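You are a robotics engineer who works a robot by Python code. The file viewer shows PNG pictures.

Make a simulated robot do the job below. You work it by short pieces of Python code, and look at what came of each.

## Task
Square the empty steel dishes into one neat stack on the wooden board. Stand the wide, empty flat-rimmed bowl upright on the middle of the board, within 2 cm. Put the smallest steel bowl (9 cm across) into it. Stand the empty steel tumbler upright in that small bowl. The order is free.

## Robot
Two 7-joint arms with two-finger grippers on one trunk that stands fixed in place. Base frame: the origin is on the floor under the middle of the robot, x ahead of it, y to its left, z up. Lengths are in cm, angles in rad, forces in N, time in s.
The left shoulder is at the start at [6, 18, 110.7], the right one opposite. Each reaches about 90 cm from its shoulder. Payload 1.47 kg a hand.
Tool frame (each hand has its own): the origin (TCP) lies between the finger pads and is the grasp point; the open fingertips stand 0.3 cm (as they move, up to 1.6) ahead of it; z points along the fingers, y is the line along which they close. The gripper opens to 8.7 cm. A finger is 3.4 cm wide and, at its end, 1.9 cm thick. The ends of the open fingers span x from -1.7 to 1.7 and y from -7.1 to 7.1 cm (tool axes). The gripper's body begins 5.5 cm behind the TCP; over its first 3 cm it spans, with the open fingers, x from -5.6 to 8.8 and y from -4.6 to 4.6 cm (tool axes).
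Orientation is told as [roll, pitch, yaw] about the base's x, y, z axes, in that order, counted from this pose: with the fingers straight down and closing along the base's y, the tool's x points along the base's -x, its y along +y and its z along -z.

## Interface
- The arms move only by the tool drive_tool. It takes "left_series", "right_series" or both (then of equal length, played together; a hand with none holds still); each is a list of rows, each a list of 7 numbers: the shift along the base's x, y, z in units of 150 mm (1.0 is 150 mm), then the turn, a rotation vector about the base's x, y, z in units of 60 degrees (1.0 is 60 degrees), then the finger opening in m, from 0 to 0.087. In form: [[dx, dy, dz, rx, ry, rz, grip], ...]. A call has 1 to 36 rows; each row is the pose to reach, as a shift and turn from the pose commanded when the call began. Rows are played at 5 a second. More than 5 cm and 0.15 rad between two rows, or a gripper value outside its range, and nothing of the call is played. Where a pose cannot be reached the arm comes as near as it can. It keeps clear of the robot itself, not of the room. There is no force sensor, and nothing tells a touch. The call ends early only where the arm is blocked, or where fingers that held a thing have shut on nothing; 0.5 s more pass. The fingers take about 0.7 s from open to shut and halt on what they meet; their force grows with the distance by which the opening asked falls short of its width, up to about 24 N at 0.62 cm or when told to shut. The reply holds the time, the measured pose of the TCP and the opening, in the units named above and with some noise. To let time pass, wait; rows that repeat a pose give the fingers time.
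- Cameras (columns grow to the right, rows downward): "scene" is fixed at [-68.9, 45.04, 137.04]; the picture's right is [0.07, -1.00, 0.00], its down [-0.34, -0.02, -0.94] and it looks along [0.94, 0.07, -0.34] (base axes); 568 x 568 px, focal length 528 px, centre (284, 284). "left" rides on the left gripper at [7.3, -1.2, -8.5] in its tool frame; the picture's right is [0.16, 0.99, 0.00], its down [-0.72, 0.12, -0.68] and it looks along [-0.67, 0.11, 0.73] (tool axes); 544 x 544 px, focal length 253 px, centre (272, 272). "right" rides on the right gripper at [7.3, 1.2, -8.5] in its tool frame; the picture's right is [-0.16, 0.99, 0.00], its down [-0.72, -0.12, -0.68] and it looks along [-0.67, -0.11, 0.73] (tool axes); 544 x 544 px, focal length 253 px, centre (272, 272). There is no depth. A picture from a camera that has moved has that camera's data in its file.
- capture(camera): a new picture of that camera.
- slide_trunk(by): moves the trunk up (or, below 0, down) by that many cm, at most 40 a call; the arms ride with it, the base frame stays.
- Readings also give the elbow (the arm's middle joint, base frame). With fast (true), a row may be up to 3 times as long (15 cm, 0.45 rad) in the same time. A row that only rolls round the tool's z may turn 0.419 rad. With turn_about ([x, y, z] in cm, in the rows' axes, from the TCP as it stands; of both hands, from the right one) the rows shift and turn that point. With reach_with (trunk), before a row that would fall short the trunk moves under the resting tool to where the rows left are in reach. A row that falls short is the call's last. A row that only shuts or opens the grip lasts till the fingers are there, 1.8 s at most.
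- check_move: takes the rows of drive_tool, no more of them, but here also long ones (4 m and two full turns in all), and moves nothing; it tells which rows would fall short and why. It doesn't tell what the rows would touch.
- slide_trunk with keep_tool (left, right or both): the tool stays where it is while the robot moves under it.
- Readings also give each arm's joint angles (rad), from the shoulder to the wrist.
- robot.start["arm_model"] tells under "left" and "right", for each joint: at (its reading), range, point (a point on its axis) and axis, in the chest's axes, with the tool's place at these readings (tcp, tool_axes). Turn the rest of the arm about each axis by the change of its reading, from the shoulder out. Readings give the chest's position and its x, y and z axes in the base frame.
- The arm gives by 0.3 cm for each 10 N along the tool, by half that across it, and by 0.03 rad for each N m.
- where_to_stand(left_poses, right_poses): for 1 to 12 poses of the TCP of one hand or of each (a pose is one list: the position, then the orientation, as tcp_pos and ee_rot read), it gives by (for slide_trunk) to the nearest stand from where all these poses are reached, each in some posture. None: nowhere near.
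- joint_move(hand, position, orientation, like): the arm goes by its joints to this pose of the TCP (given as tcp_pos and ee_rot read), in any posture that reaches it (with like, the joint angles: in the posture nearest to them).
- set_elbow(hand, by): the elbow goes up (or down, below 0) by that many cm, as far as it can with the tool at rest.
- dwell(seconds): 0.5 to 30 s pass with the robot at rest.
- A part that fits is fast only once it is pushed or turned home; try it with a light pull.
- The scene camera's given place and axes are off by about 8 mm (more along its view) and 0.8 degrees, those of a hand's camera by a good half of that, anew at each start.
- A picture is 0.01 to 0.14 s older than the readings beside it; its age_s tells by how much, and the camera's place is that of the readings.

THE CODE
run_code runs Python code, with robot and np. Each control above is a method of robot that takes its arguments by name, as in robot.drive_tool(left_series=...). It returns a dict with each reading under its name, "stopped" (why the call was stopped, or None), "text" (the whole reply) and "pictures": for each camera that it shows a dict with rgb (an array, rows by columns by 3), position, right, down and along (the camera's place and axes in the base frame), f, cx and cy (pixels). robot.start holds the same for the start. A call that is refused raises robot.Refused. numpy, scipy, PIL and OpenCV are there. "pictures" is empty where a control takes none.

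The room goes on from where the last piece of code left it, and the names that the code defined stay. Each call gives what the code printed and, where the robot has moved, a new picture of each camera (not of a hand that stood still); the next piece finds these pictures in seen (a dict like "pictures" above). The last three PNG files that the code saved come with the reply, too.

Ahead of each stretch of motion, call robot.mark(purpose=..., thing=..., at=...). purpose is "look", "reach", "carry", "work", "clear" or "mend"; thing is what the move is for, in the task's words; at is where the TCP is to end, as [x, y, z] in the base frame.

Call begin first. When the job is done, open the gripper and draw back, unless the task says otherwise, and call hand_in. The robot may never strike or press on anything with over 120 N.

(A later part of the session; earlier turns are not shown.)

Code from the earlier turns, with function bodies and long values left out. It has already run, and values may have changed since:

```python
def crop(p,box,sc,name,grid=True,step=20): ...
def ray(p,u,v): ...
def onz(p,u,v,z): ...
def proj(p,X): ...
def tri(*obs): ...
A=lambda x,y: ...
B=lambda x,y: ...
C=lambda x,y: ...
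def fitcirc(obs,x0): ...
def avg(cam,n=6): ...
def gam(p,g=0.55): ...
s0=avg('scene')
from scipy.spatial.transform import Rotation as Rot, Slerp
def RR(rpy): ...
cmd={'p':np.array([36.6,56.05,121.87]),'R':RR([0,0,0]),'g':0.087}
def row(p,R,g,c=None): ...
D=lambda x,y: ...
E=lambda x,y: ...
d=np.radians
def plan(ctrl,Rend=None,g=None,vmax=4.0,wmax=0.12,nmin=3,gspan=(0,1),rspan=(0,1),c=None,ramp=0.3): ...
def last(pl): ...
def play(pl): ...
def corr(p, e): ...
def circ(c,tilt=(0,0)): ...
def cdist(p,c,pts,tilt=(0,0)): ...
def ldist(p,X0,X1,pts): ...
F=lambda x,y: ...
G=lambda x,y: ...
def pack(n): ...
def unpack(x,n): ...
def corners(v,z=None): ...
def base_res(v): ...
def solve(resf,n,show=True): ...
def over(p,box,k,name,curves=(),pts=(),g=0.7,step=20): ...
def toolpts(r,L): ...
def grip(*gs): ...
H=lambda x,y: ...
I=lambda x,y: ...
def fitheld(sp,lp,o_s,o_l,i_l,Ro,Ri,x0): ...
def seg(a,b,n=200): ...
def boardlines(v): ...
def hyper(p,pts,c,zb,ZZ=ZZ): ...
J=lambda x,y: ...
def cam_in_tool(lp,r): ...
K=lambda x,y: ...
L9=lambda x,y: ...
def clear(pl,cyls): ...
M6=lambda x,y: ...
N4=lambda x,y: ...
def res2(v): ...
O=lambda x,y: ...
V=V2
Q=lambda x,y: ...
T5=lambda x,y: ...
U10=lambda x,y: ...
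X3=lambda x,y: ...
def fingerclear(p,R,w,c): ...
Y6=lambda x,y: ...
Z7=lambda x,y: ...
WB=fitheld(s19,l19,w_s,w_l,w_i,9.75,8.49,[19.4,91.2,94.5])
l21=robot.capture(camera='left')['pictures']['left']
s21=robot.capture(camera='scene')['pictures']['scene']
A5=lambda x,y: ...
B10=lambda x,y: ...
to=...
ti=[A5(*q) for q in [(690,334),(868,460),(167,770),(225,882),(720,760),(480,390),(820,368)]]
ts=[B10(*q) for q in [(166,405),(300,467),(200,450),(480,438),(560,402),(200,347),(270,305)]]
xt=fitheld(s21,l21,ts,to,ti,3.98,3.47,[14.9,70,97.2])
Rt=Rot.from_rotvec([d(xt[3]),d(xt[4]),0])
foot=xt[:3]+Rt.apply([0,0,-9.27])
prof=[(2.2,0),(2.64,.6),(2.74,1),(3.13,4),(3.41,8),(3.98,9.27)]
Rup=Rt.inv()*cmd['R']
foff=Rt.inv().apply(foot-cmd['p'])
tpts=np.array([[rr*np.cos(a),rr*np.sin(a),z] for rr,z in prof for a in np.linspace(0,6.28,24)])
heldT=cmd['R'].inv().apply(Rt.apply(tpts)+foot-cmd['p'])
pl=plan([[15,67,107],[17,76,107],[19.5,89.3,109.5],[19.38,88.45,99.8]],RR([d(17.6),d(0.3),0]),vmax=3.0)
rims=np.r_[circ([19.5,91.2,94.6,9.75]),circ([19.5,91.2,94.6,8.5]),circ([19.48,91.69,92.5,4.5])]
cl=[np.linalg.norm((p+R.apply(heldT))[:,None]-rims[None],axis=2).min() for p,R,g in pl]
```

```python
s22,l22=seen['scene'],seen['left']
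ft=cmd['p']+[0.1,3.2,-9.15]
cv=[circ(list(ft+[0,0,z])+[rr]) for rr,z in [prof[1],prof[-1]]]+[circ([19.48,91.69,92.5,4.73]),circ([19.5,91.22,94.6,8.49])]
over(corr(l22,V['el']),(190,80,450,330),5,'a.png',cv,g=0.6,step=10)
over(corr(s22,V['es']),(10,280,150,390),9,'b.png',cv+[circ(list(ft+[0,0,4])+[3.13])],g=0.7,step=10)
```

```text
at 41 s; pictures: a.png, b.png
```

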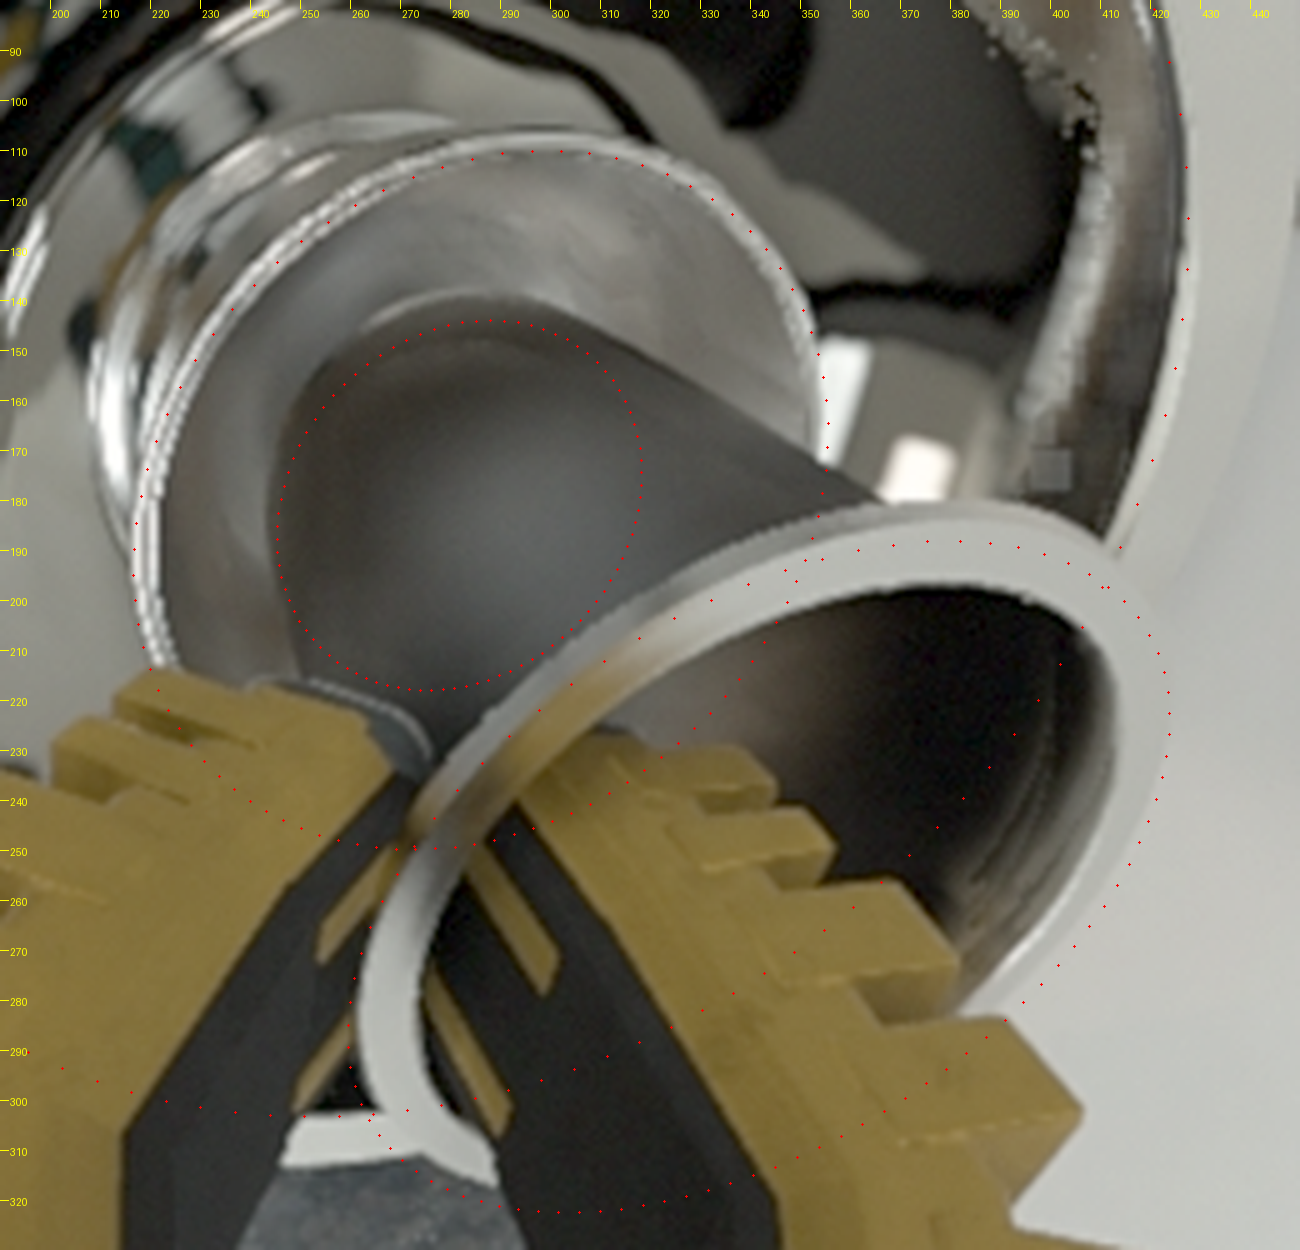

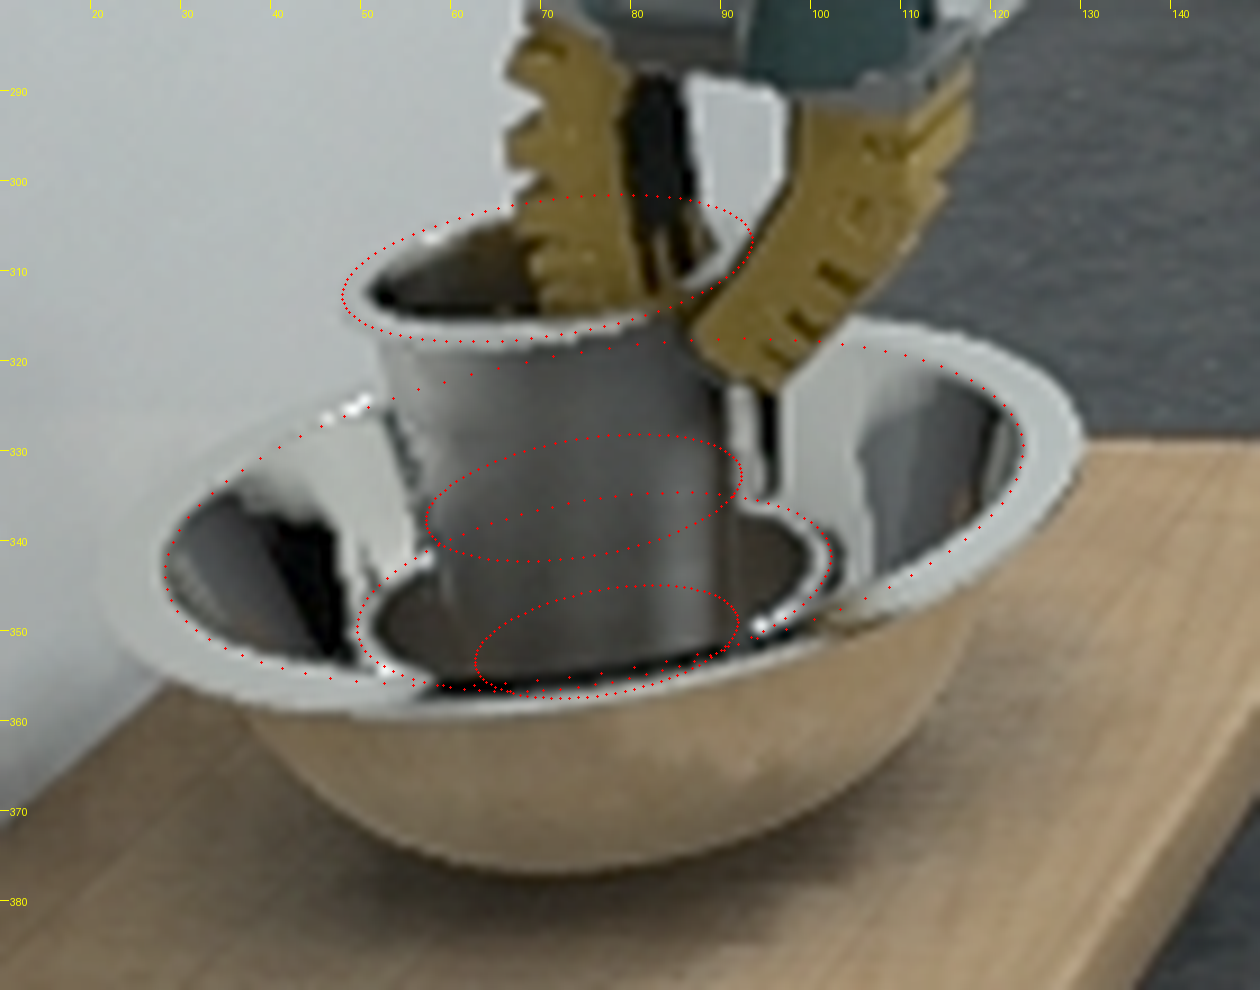

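```python
robot.mark(purpose='carry',thing='steel tumbler',at=[19.38,88.4,97.65])
r=play(plan([[19.38,88.4,97.65]],vmax=0.8))
l23=robot.capture(camera='left')['pictures']['left']; s23=robot.capture(camera='scene')['pictures']['scene']
im=np.stack([np.asarray(p['rgb'],float).mean(2) for p in (l22,l23,l23)],-1)
crop(gam(dict(rgb=im),0.7),(190,80,450,330),4,'a.png')
ft=cmd['p']+[0.1,3.2,-9.15]
over(corr(s23,V['es']),(10,280,150,390),9,'b.png',[circ(list(ft+[0,0,9.27])+[3.98]),circ([19.48,91.69,92.5,4.73]),circ([19.5,91.22,94.6,8.49])],g=0.7,step=10)
```

```text
4 rows; stopped: None
time: 42.0
left_tcp_pos: [19.51, 88.5, 97.68]
left_ee_rot: [0.311, 0.005, 0.004]
left_width: 0.1
left_joint angles: [1.445, 0.724, 0.218, 0.908, -0.384, 0.901, -1.182]
left_elbow: [10.3, 51.42, 124.65]
left joints allow a turn about the tool's z of: [1.92, -4.538]
trunk travel left (down, up): [-10.7, 12.3]
chest position: [3.06, -0.05, 110.73]
at 42 s; pictures: scene, left, a.png, b.png
```

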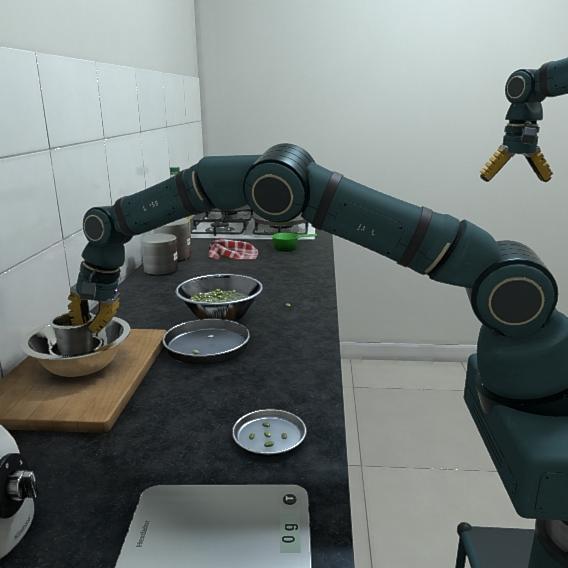

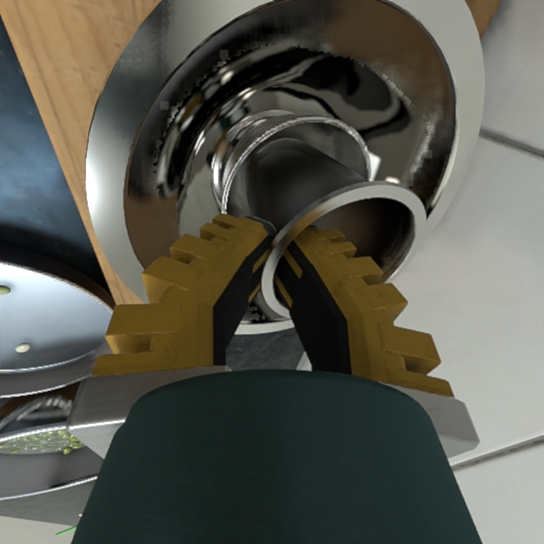

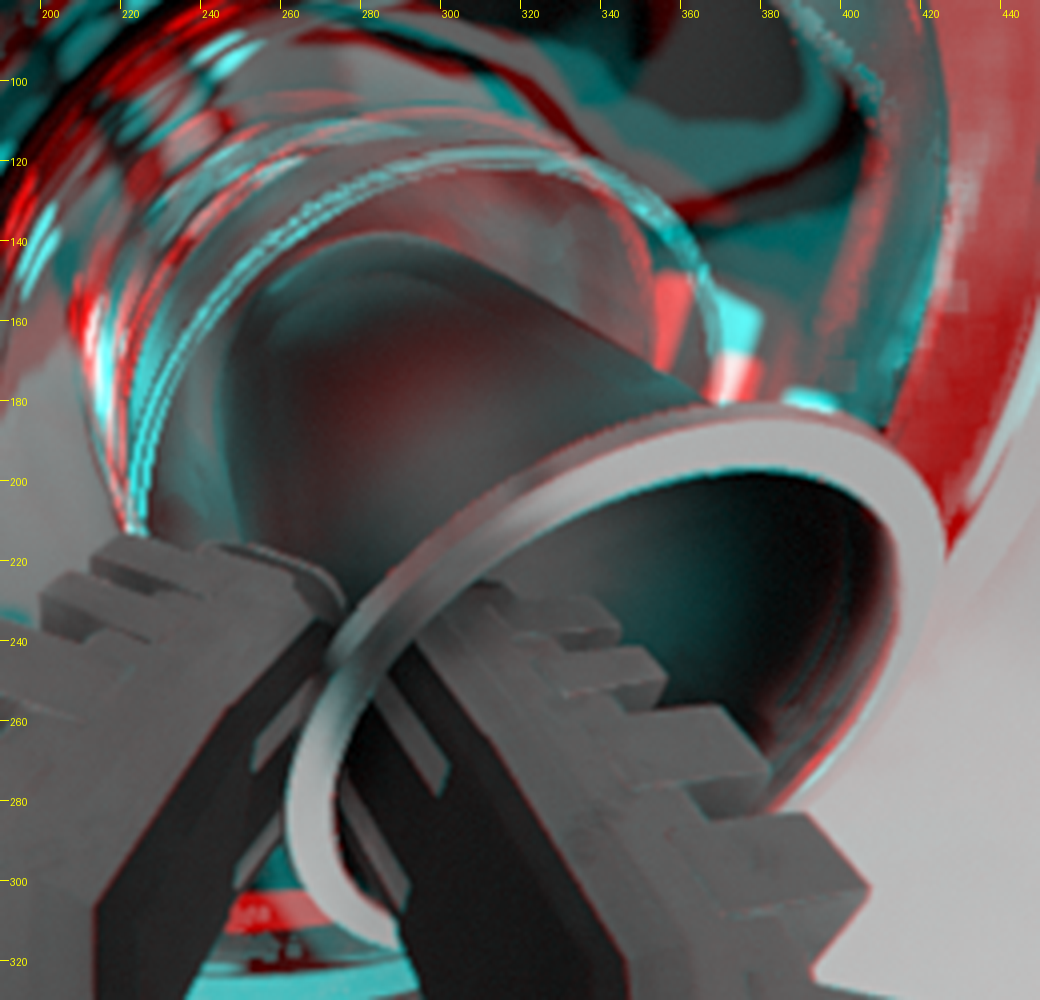

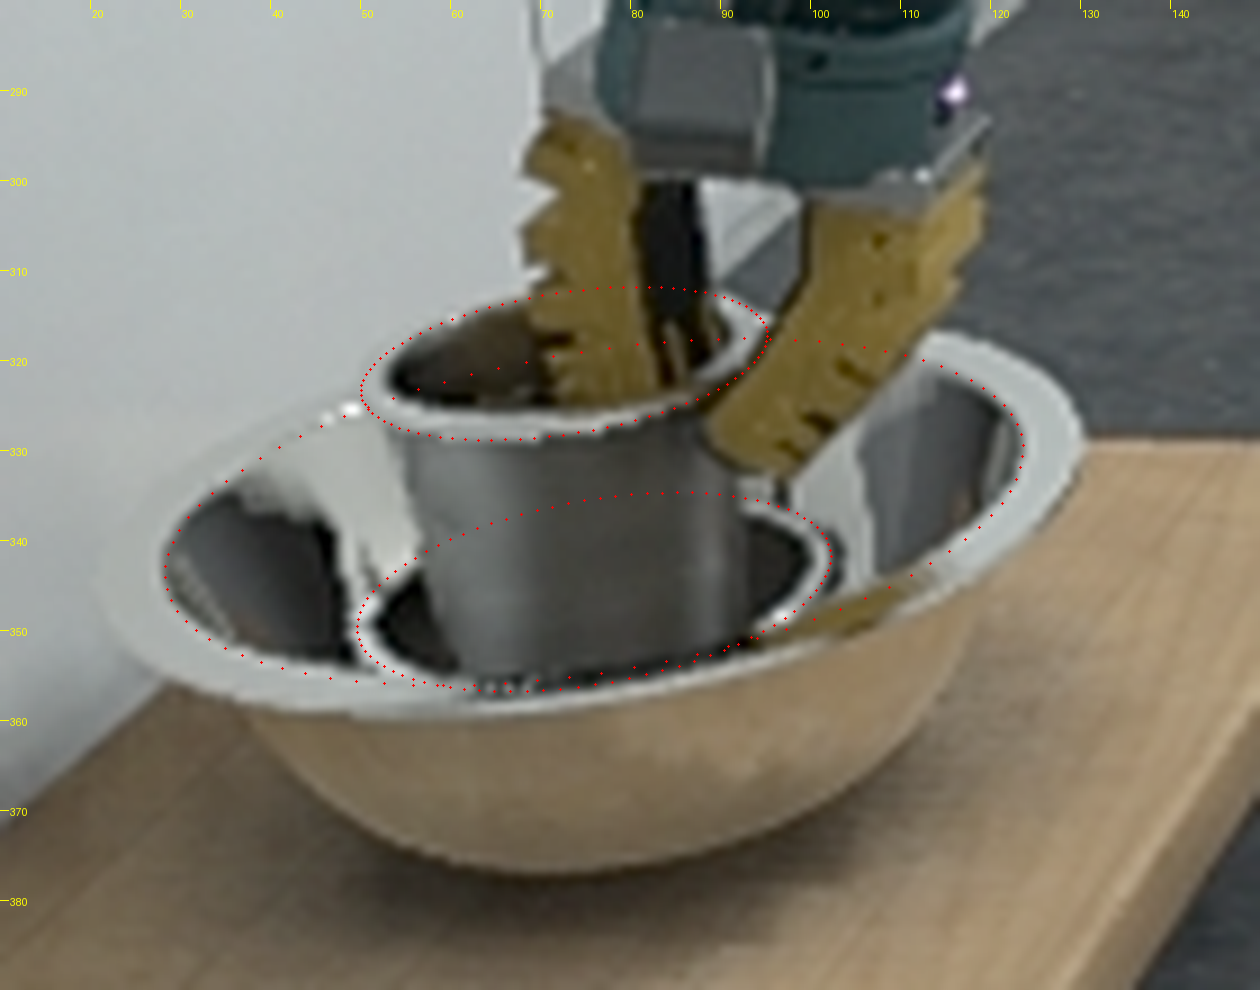

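```python
robot.mark(purpose='clear',thing='steel tumbler',at=[17,78,114])
r=grip(0.021)
if r['left_width']>1.8:
    r=play(plan([[19.38,85.9,106.5],[17,78,114]],g=0.087,vmax=3.0,gspan=(0.4,0.75),ramp=0.4))
```

```text
1 rows; stopped: None
time: 42.5
left_tcp_pos: [19.46, 88.47, 97.47]
left_ee_rot: [0.311, 0.006, 0.004]
left_width: 2.28
left_joint angles: [1.445, 0.724, 0.218, 0.911, -0.384, 0.897, -1.18]
left_elbow: [10.3, 51.42, 124.65]
left joints allow a turn about the tool's z of: [1.92, -4.538]
trunk travel left (down, up): [-10.7, 12.3]
chest position: [3.07, -0.0, 110.73]
10 rows; stopped: None
time: 44.9
left_tcp_pos: [17.04, 77.93, 113.84]
left_ee_rot: [0.306, 0.002, 0.002]
left_width: 8.68
left_joint angles: [1.506, 0.215, 0.234, 1.36, -0.272, 0.949, -1.204]
left_elbow: [7.49, 40.5, 139.75]
left joints allow a turn about the tool's z of: [1.92, -4.363]
trunk travel left (down, up): [-10.7, 12.3]
chest position: [3.07, -0.03, 110.73]
at 45 s; pictures: scene, left
```

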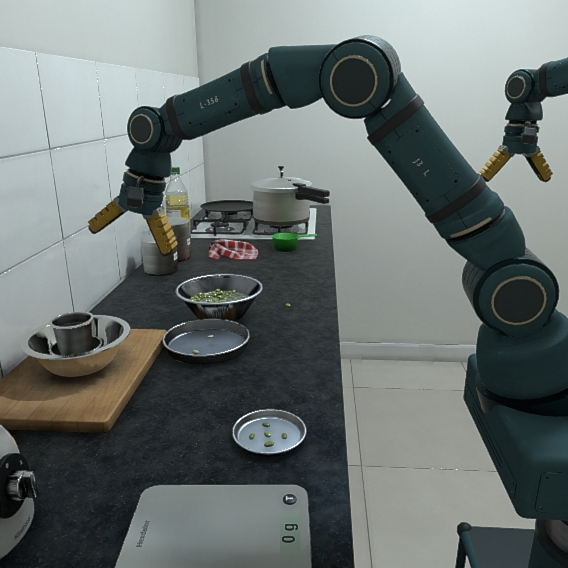

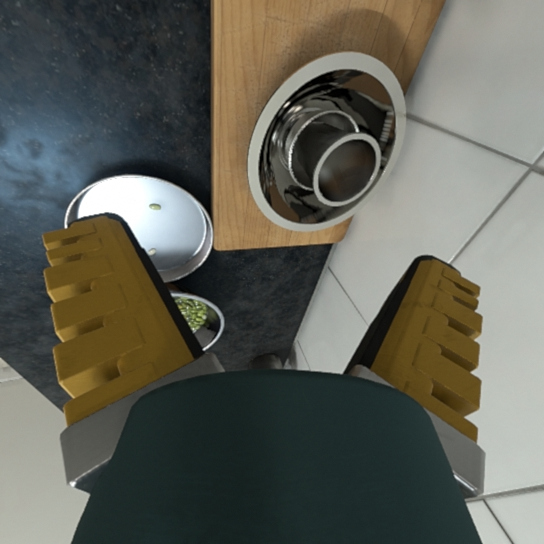

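```python
sF=robot.capture(camera='scene')['pictures']['scene']; lF=robot.capture(camera='left')['pictures']['left']
c=corners(V)
cv=[circ([19.5,91.6,97.8,3.98]),circ([19.48,91.69,92.5,4.73]),circ([19.5,91.22,94.6,9.75])]
over(corr(lF,V['el']),(190,0,460,270),4,'a.png',cv+[seg(c[0]*.8+c[1]*.2,c[1]),seg(c[1],c[2]),seg(c[2],c[3]*.8+c[2]*.2)],g=0.8)
over(corr(sF,V['es']),(0,295,180,440),7,'b.png',cv+boardlines(V),g=0.8,step=10)
im=np.stack([np.asarray(p['rgb'],float).mean(2) for p in (s0,sF,sF)],-1)
crop(gam(dict(rgb=im),0.8),(0,150,380,568),2,'c.png')
print('offset from board middle',np.linalg.norm(WB[:2]-V['bd'][:2]).round(2))
```

```text
offset from board middle 0.41
at 45 s; pictures: a.png, b.png, c.png
```

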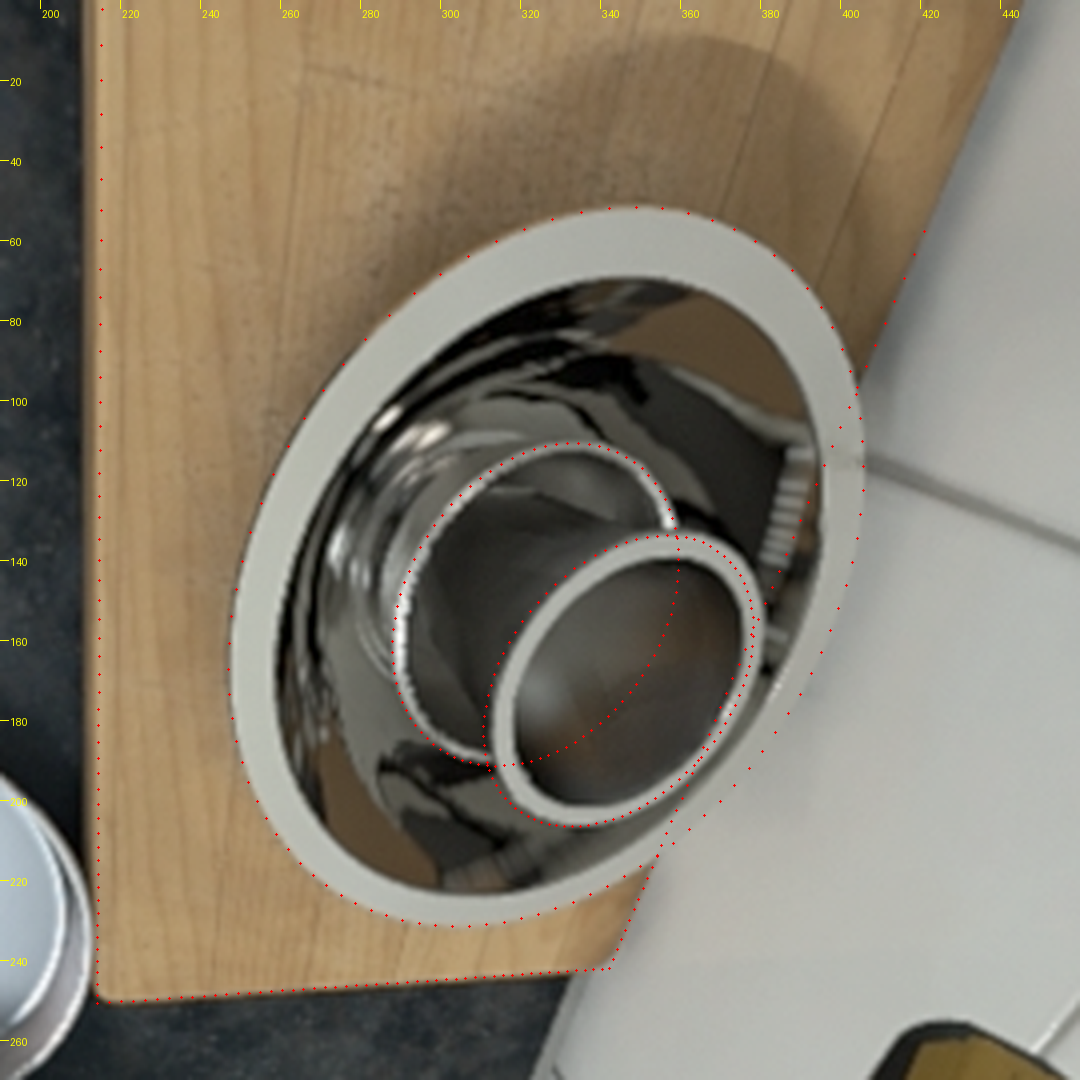

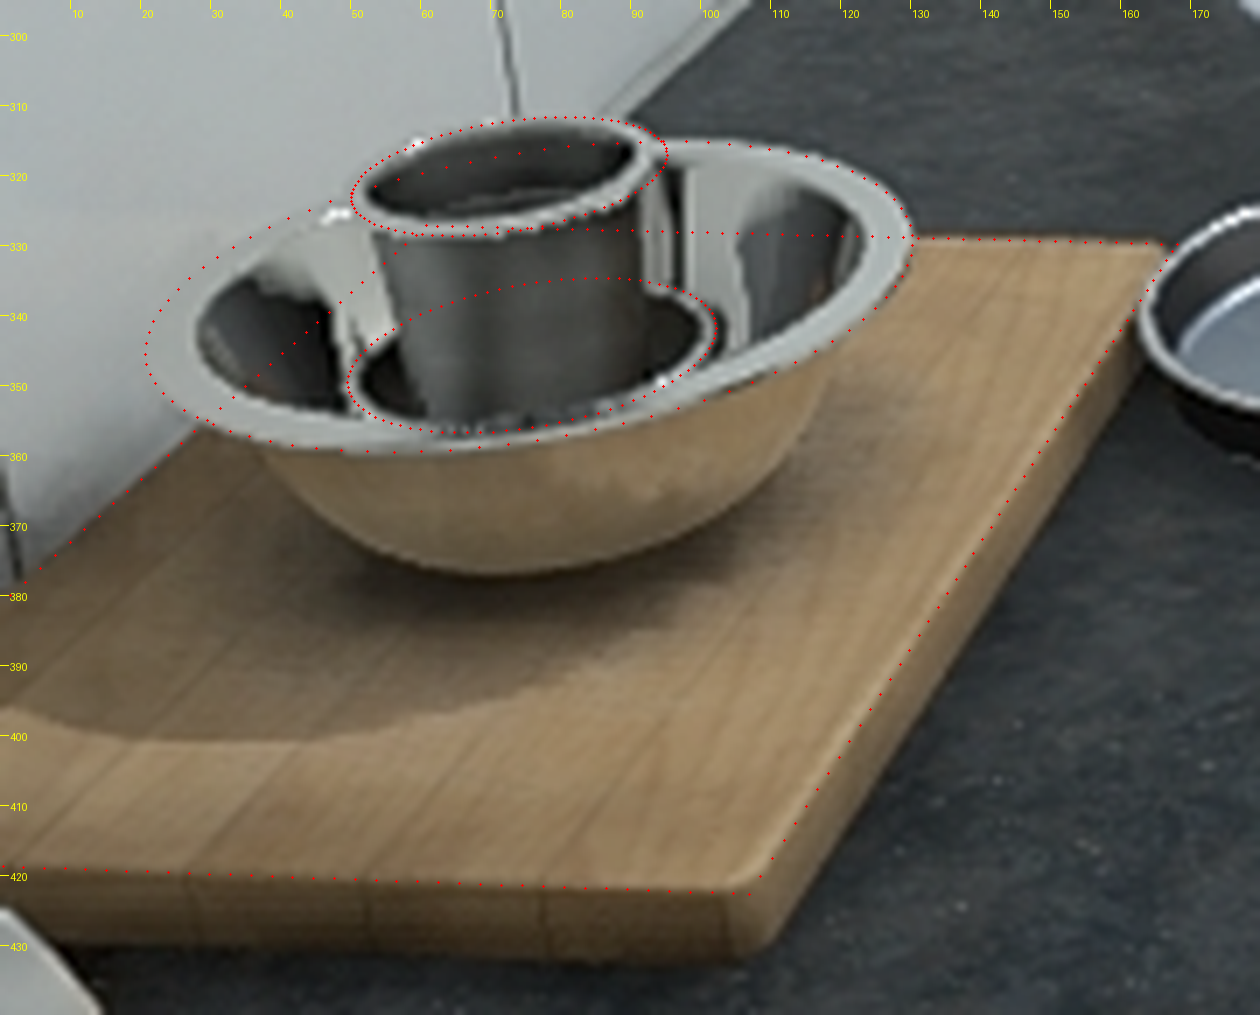

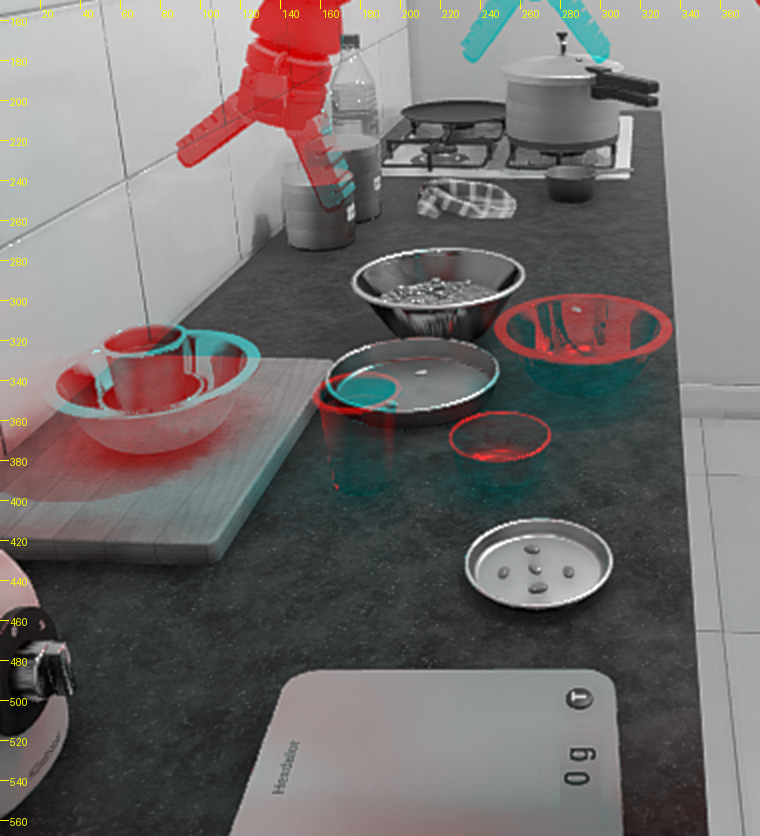

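Request:
hand_in()

```text
Handed in.
```

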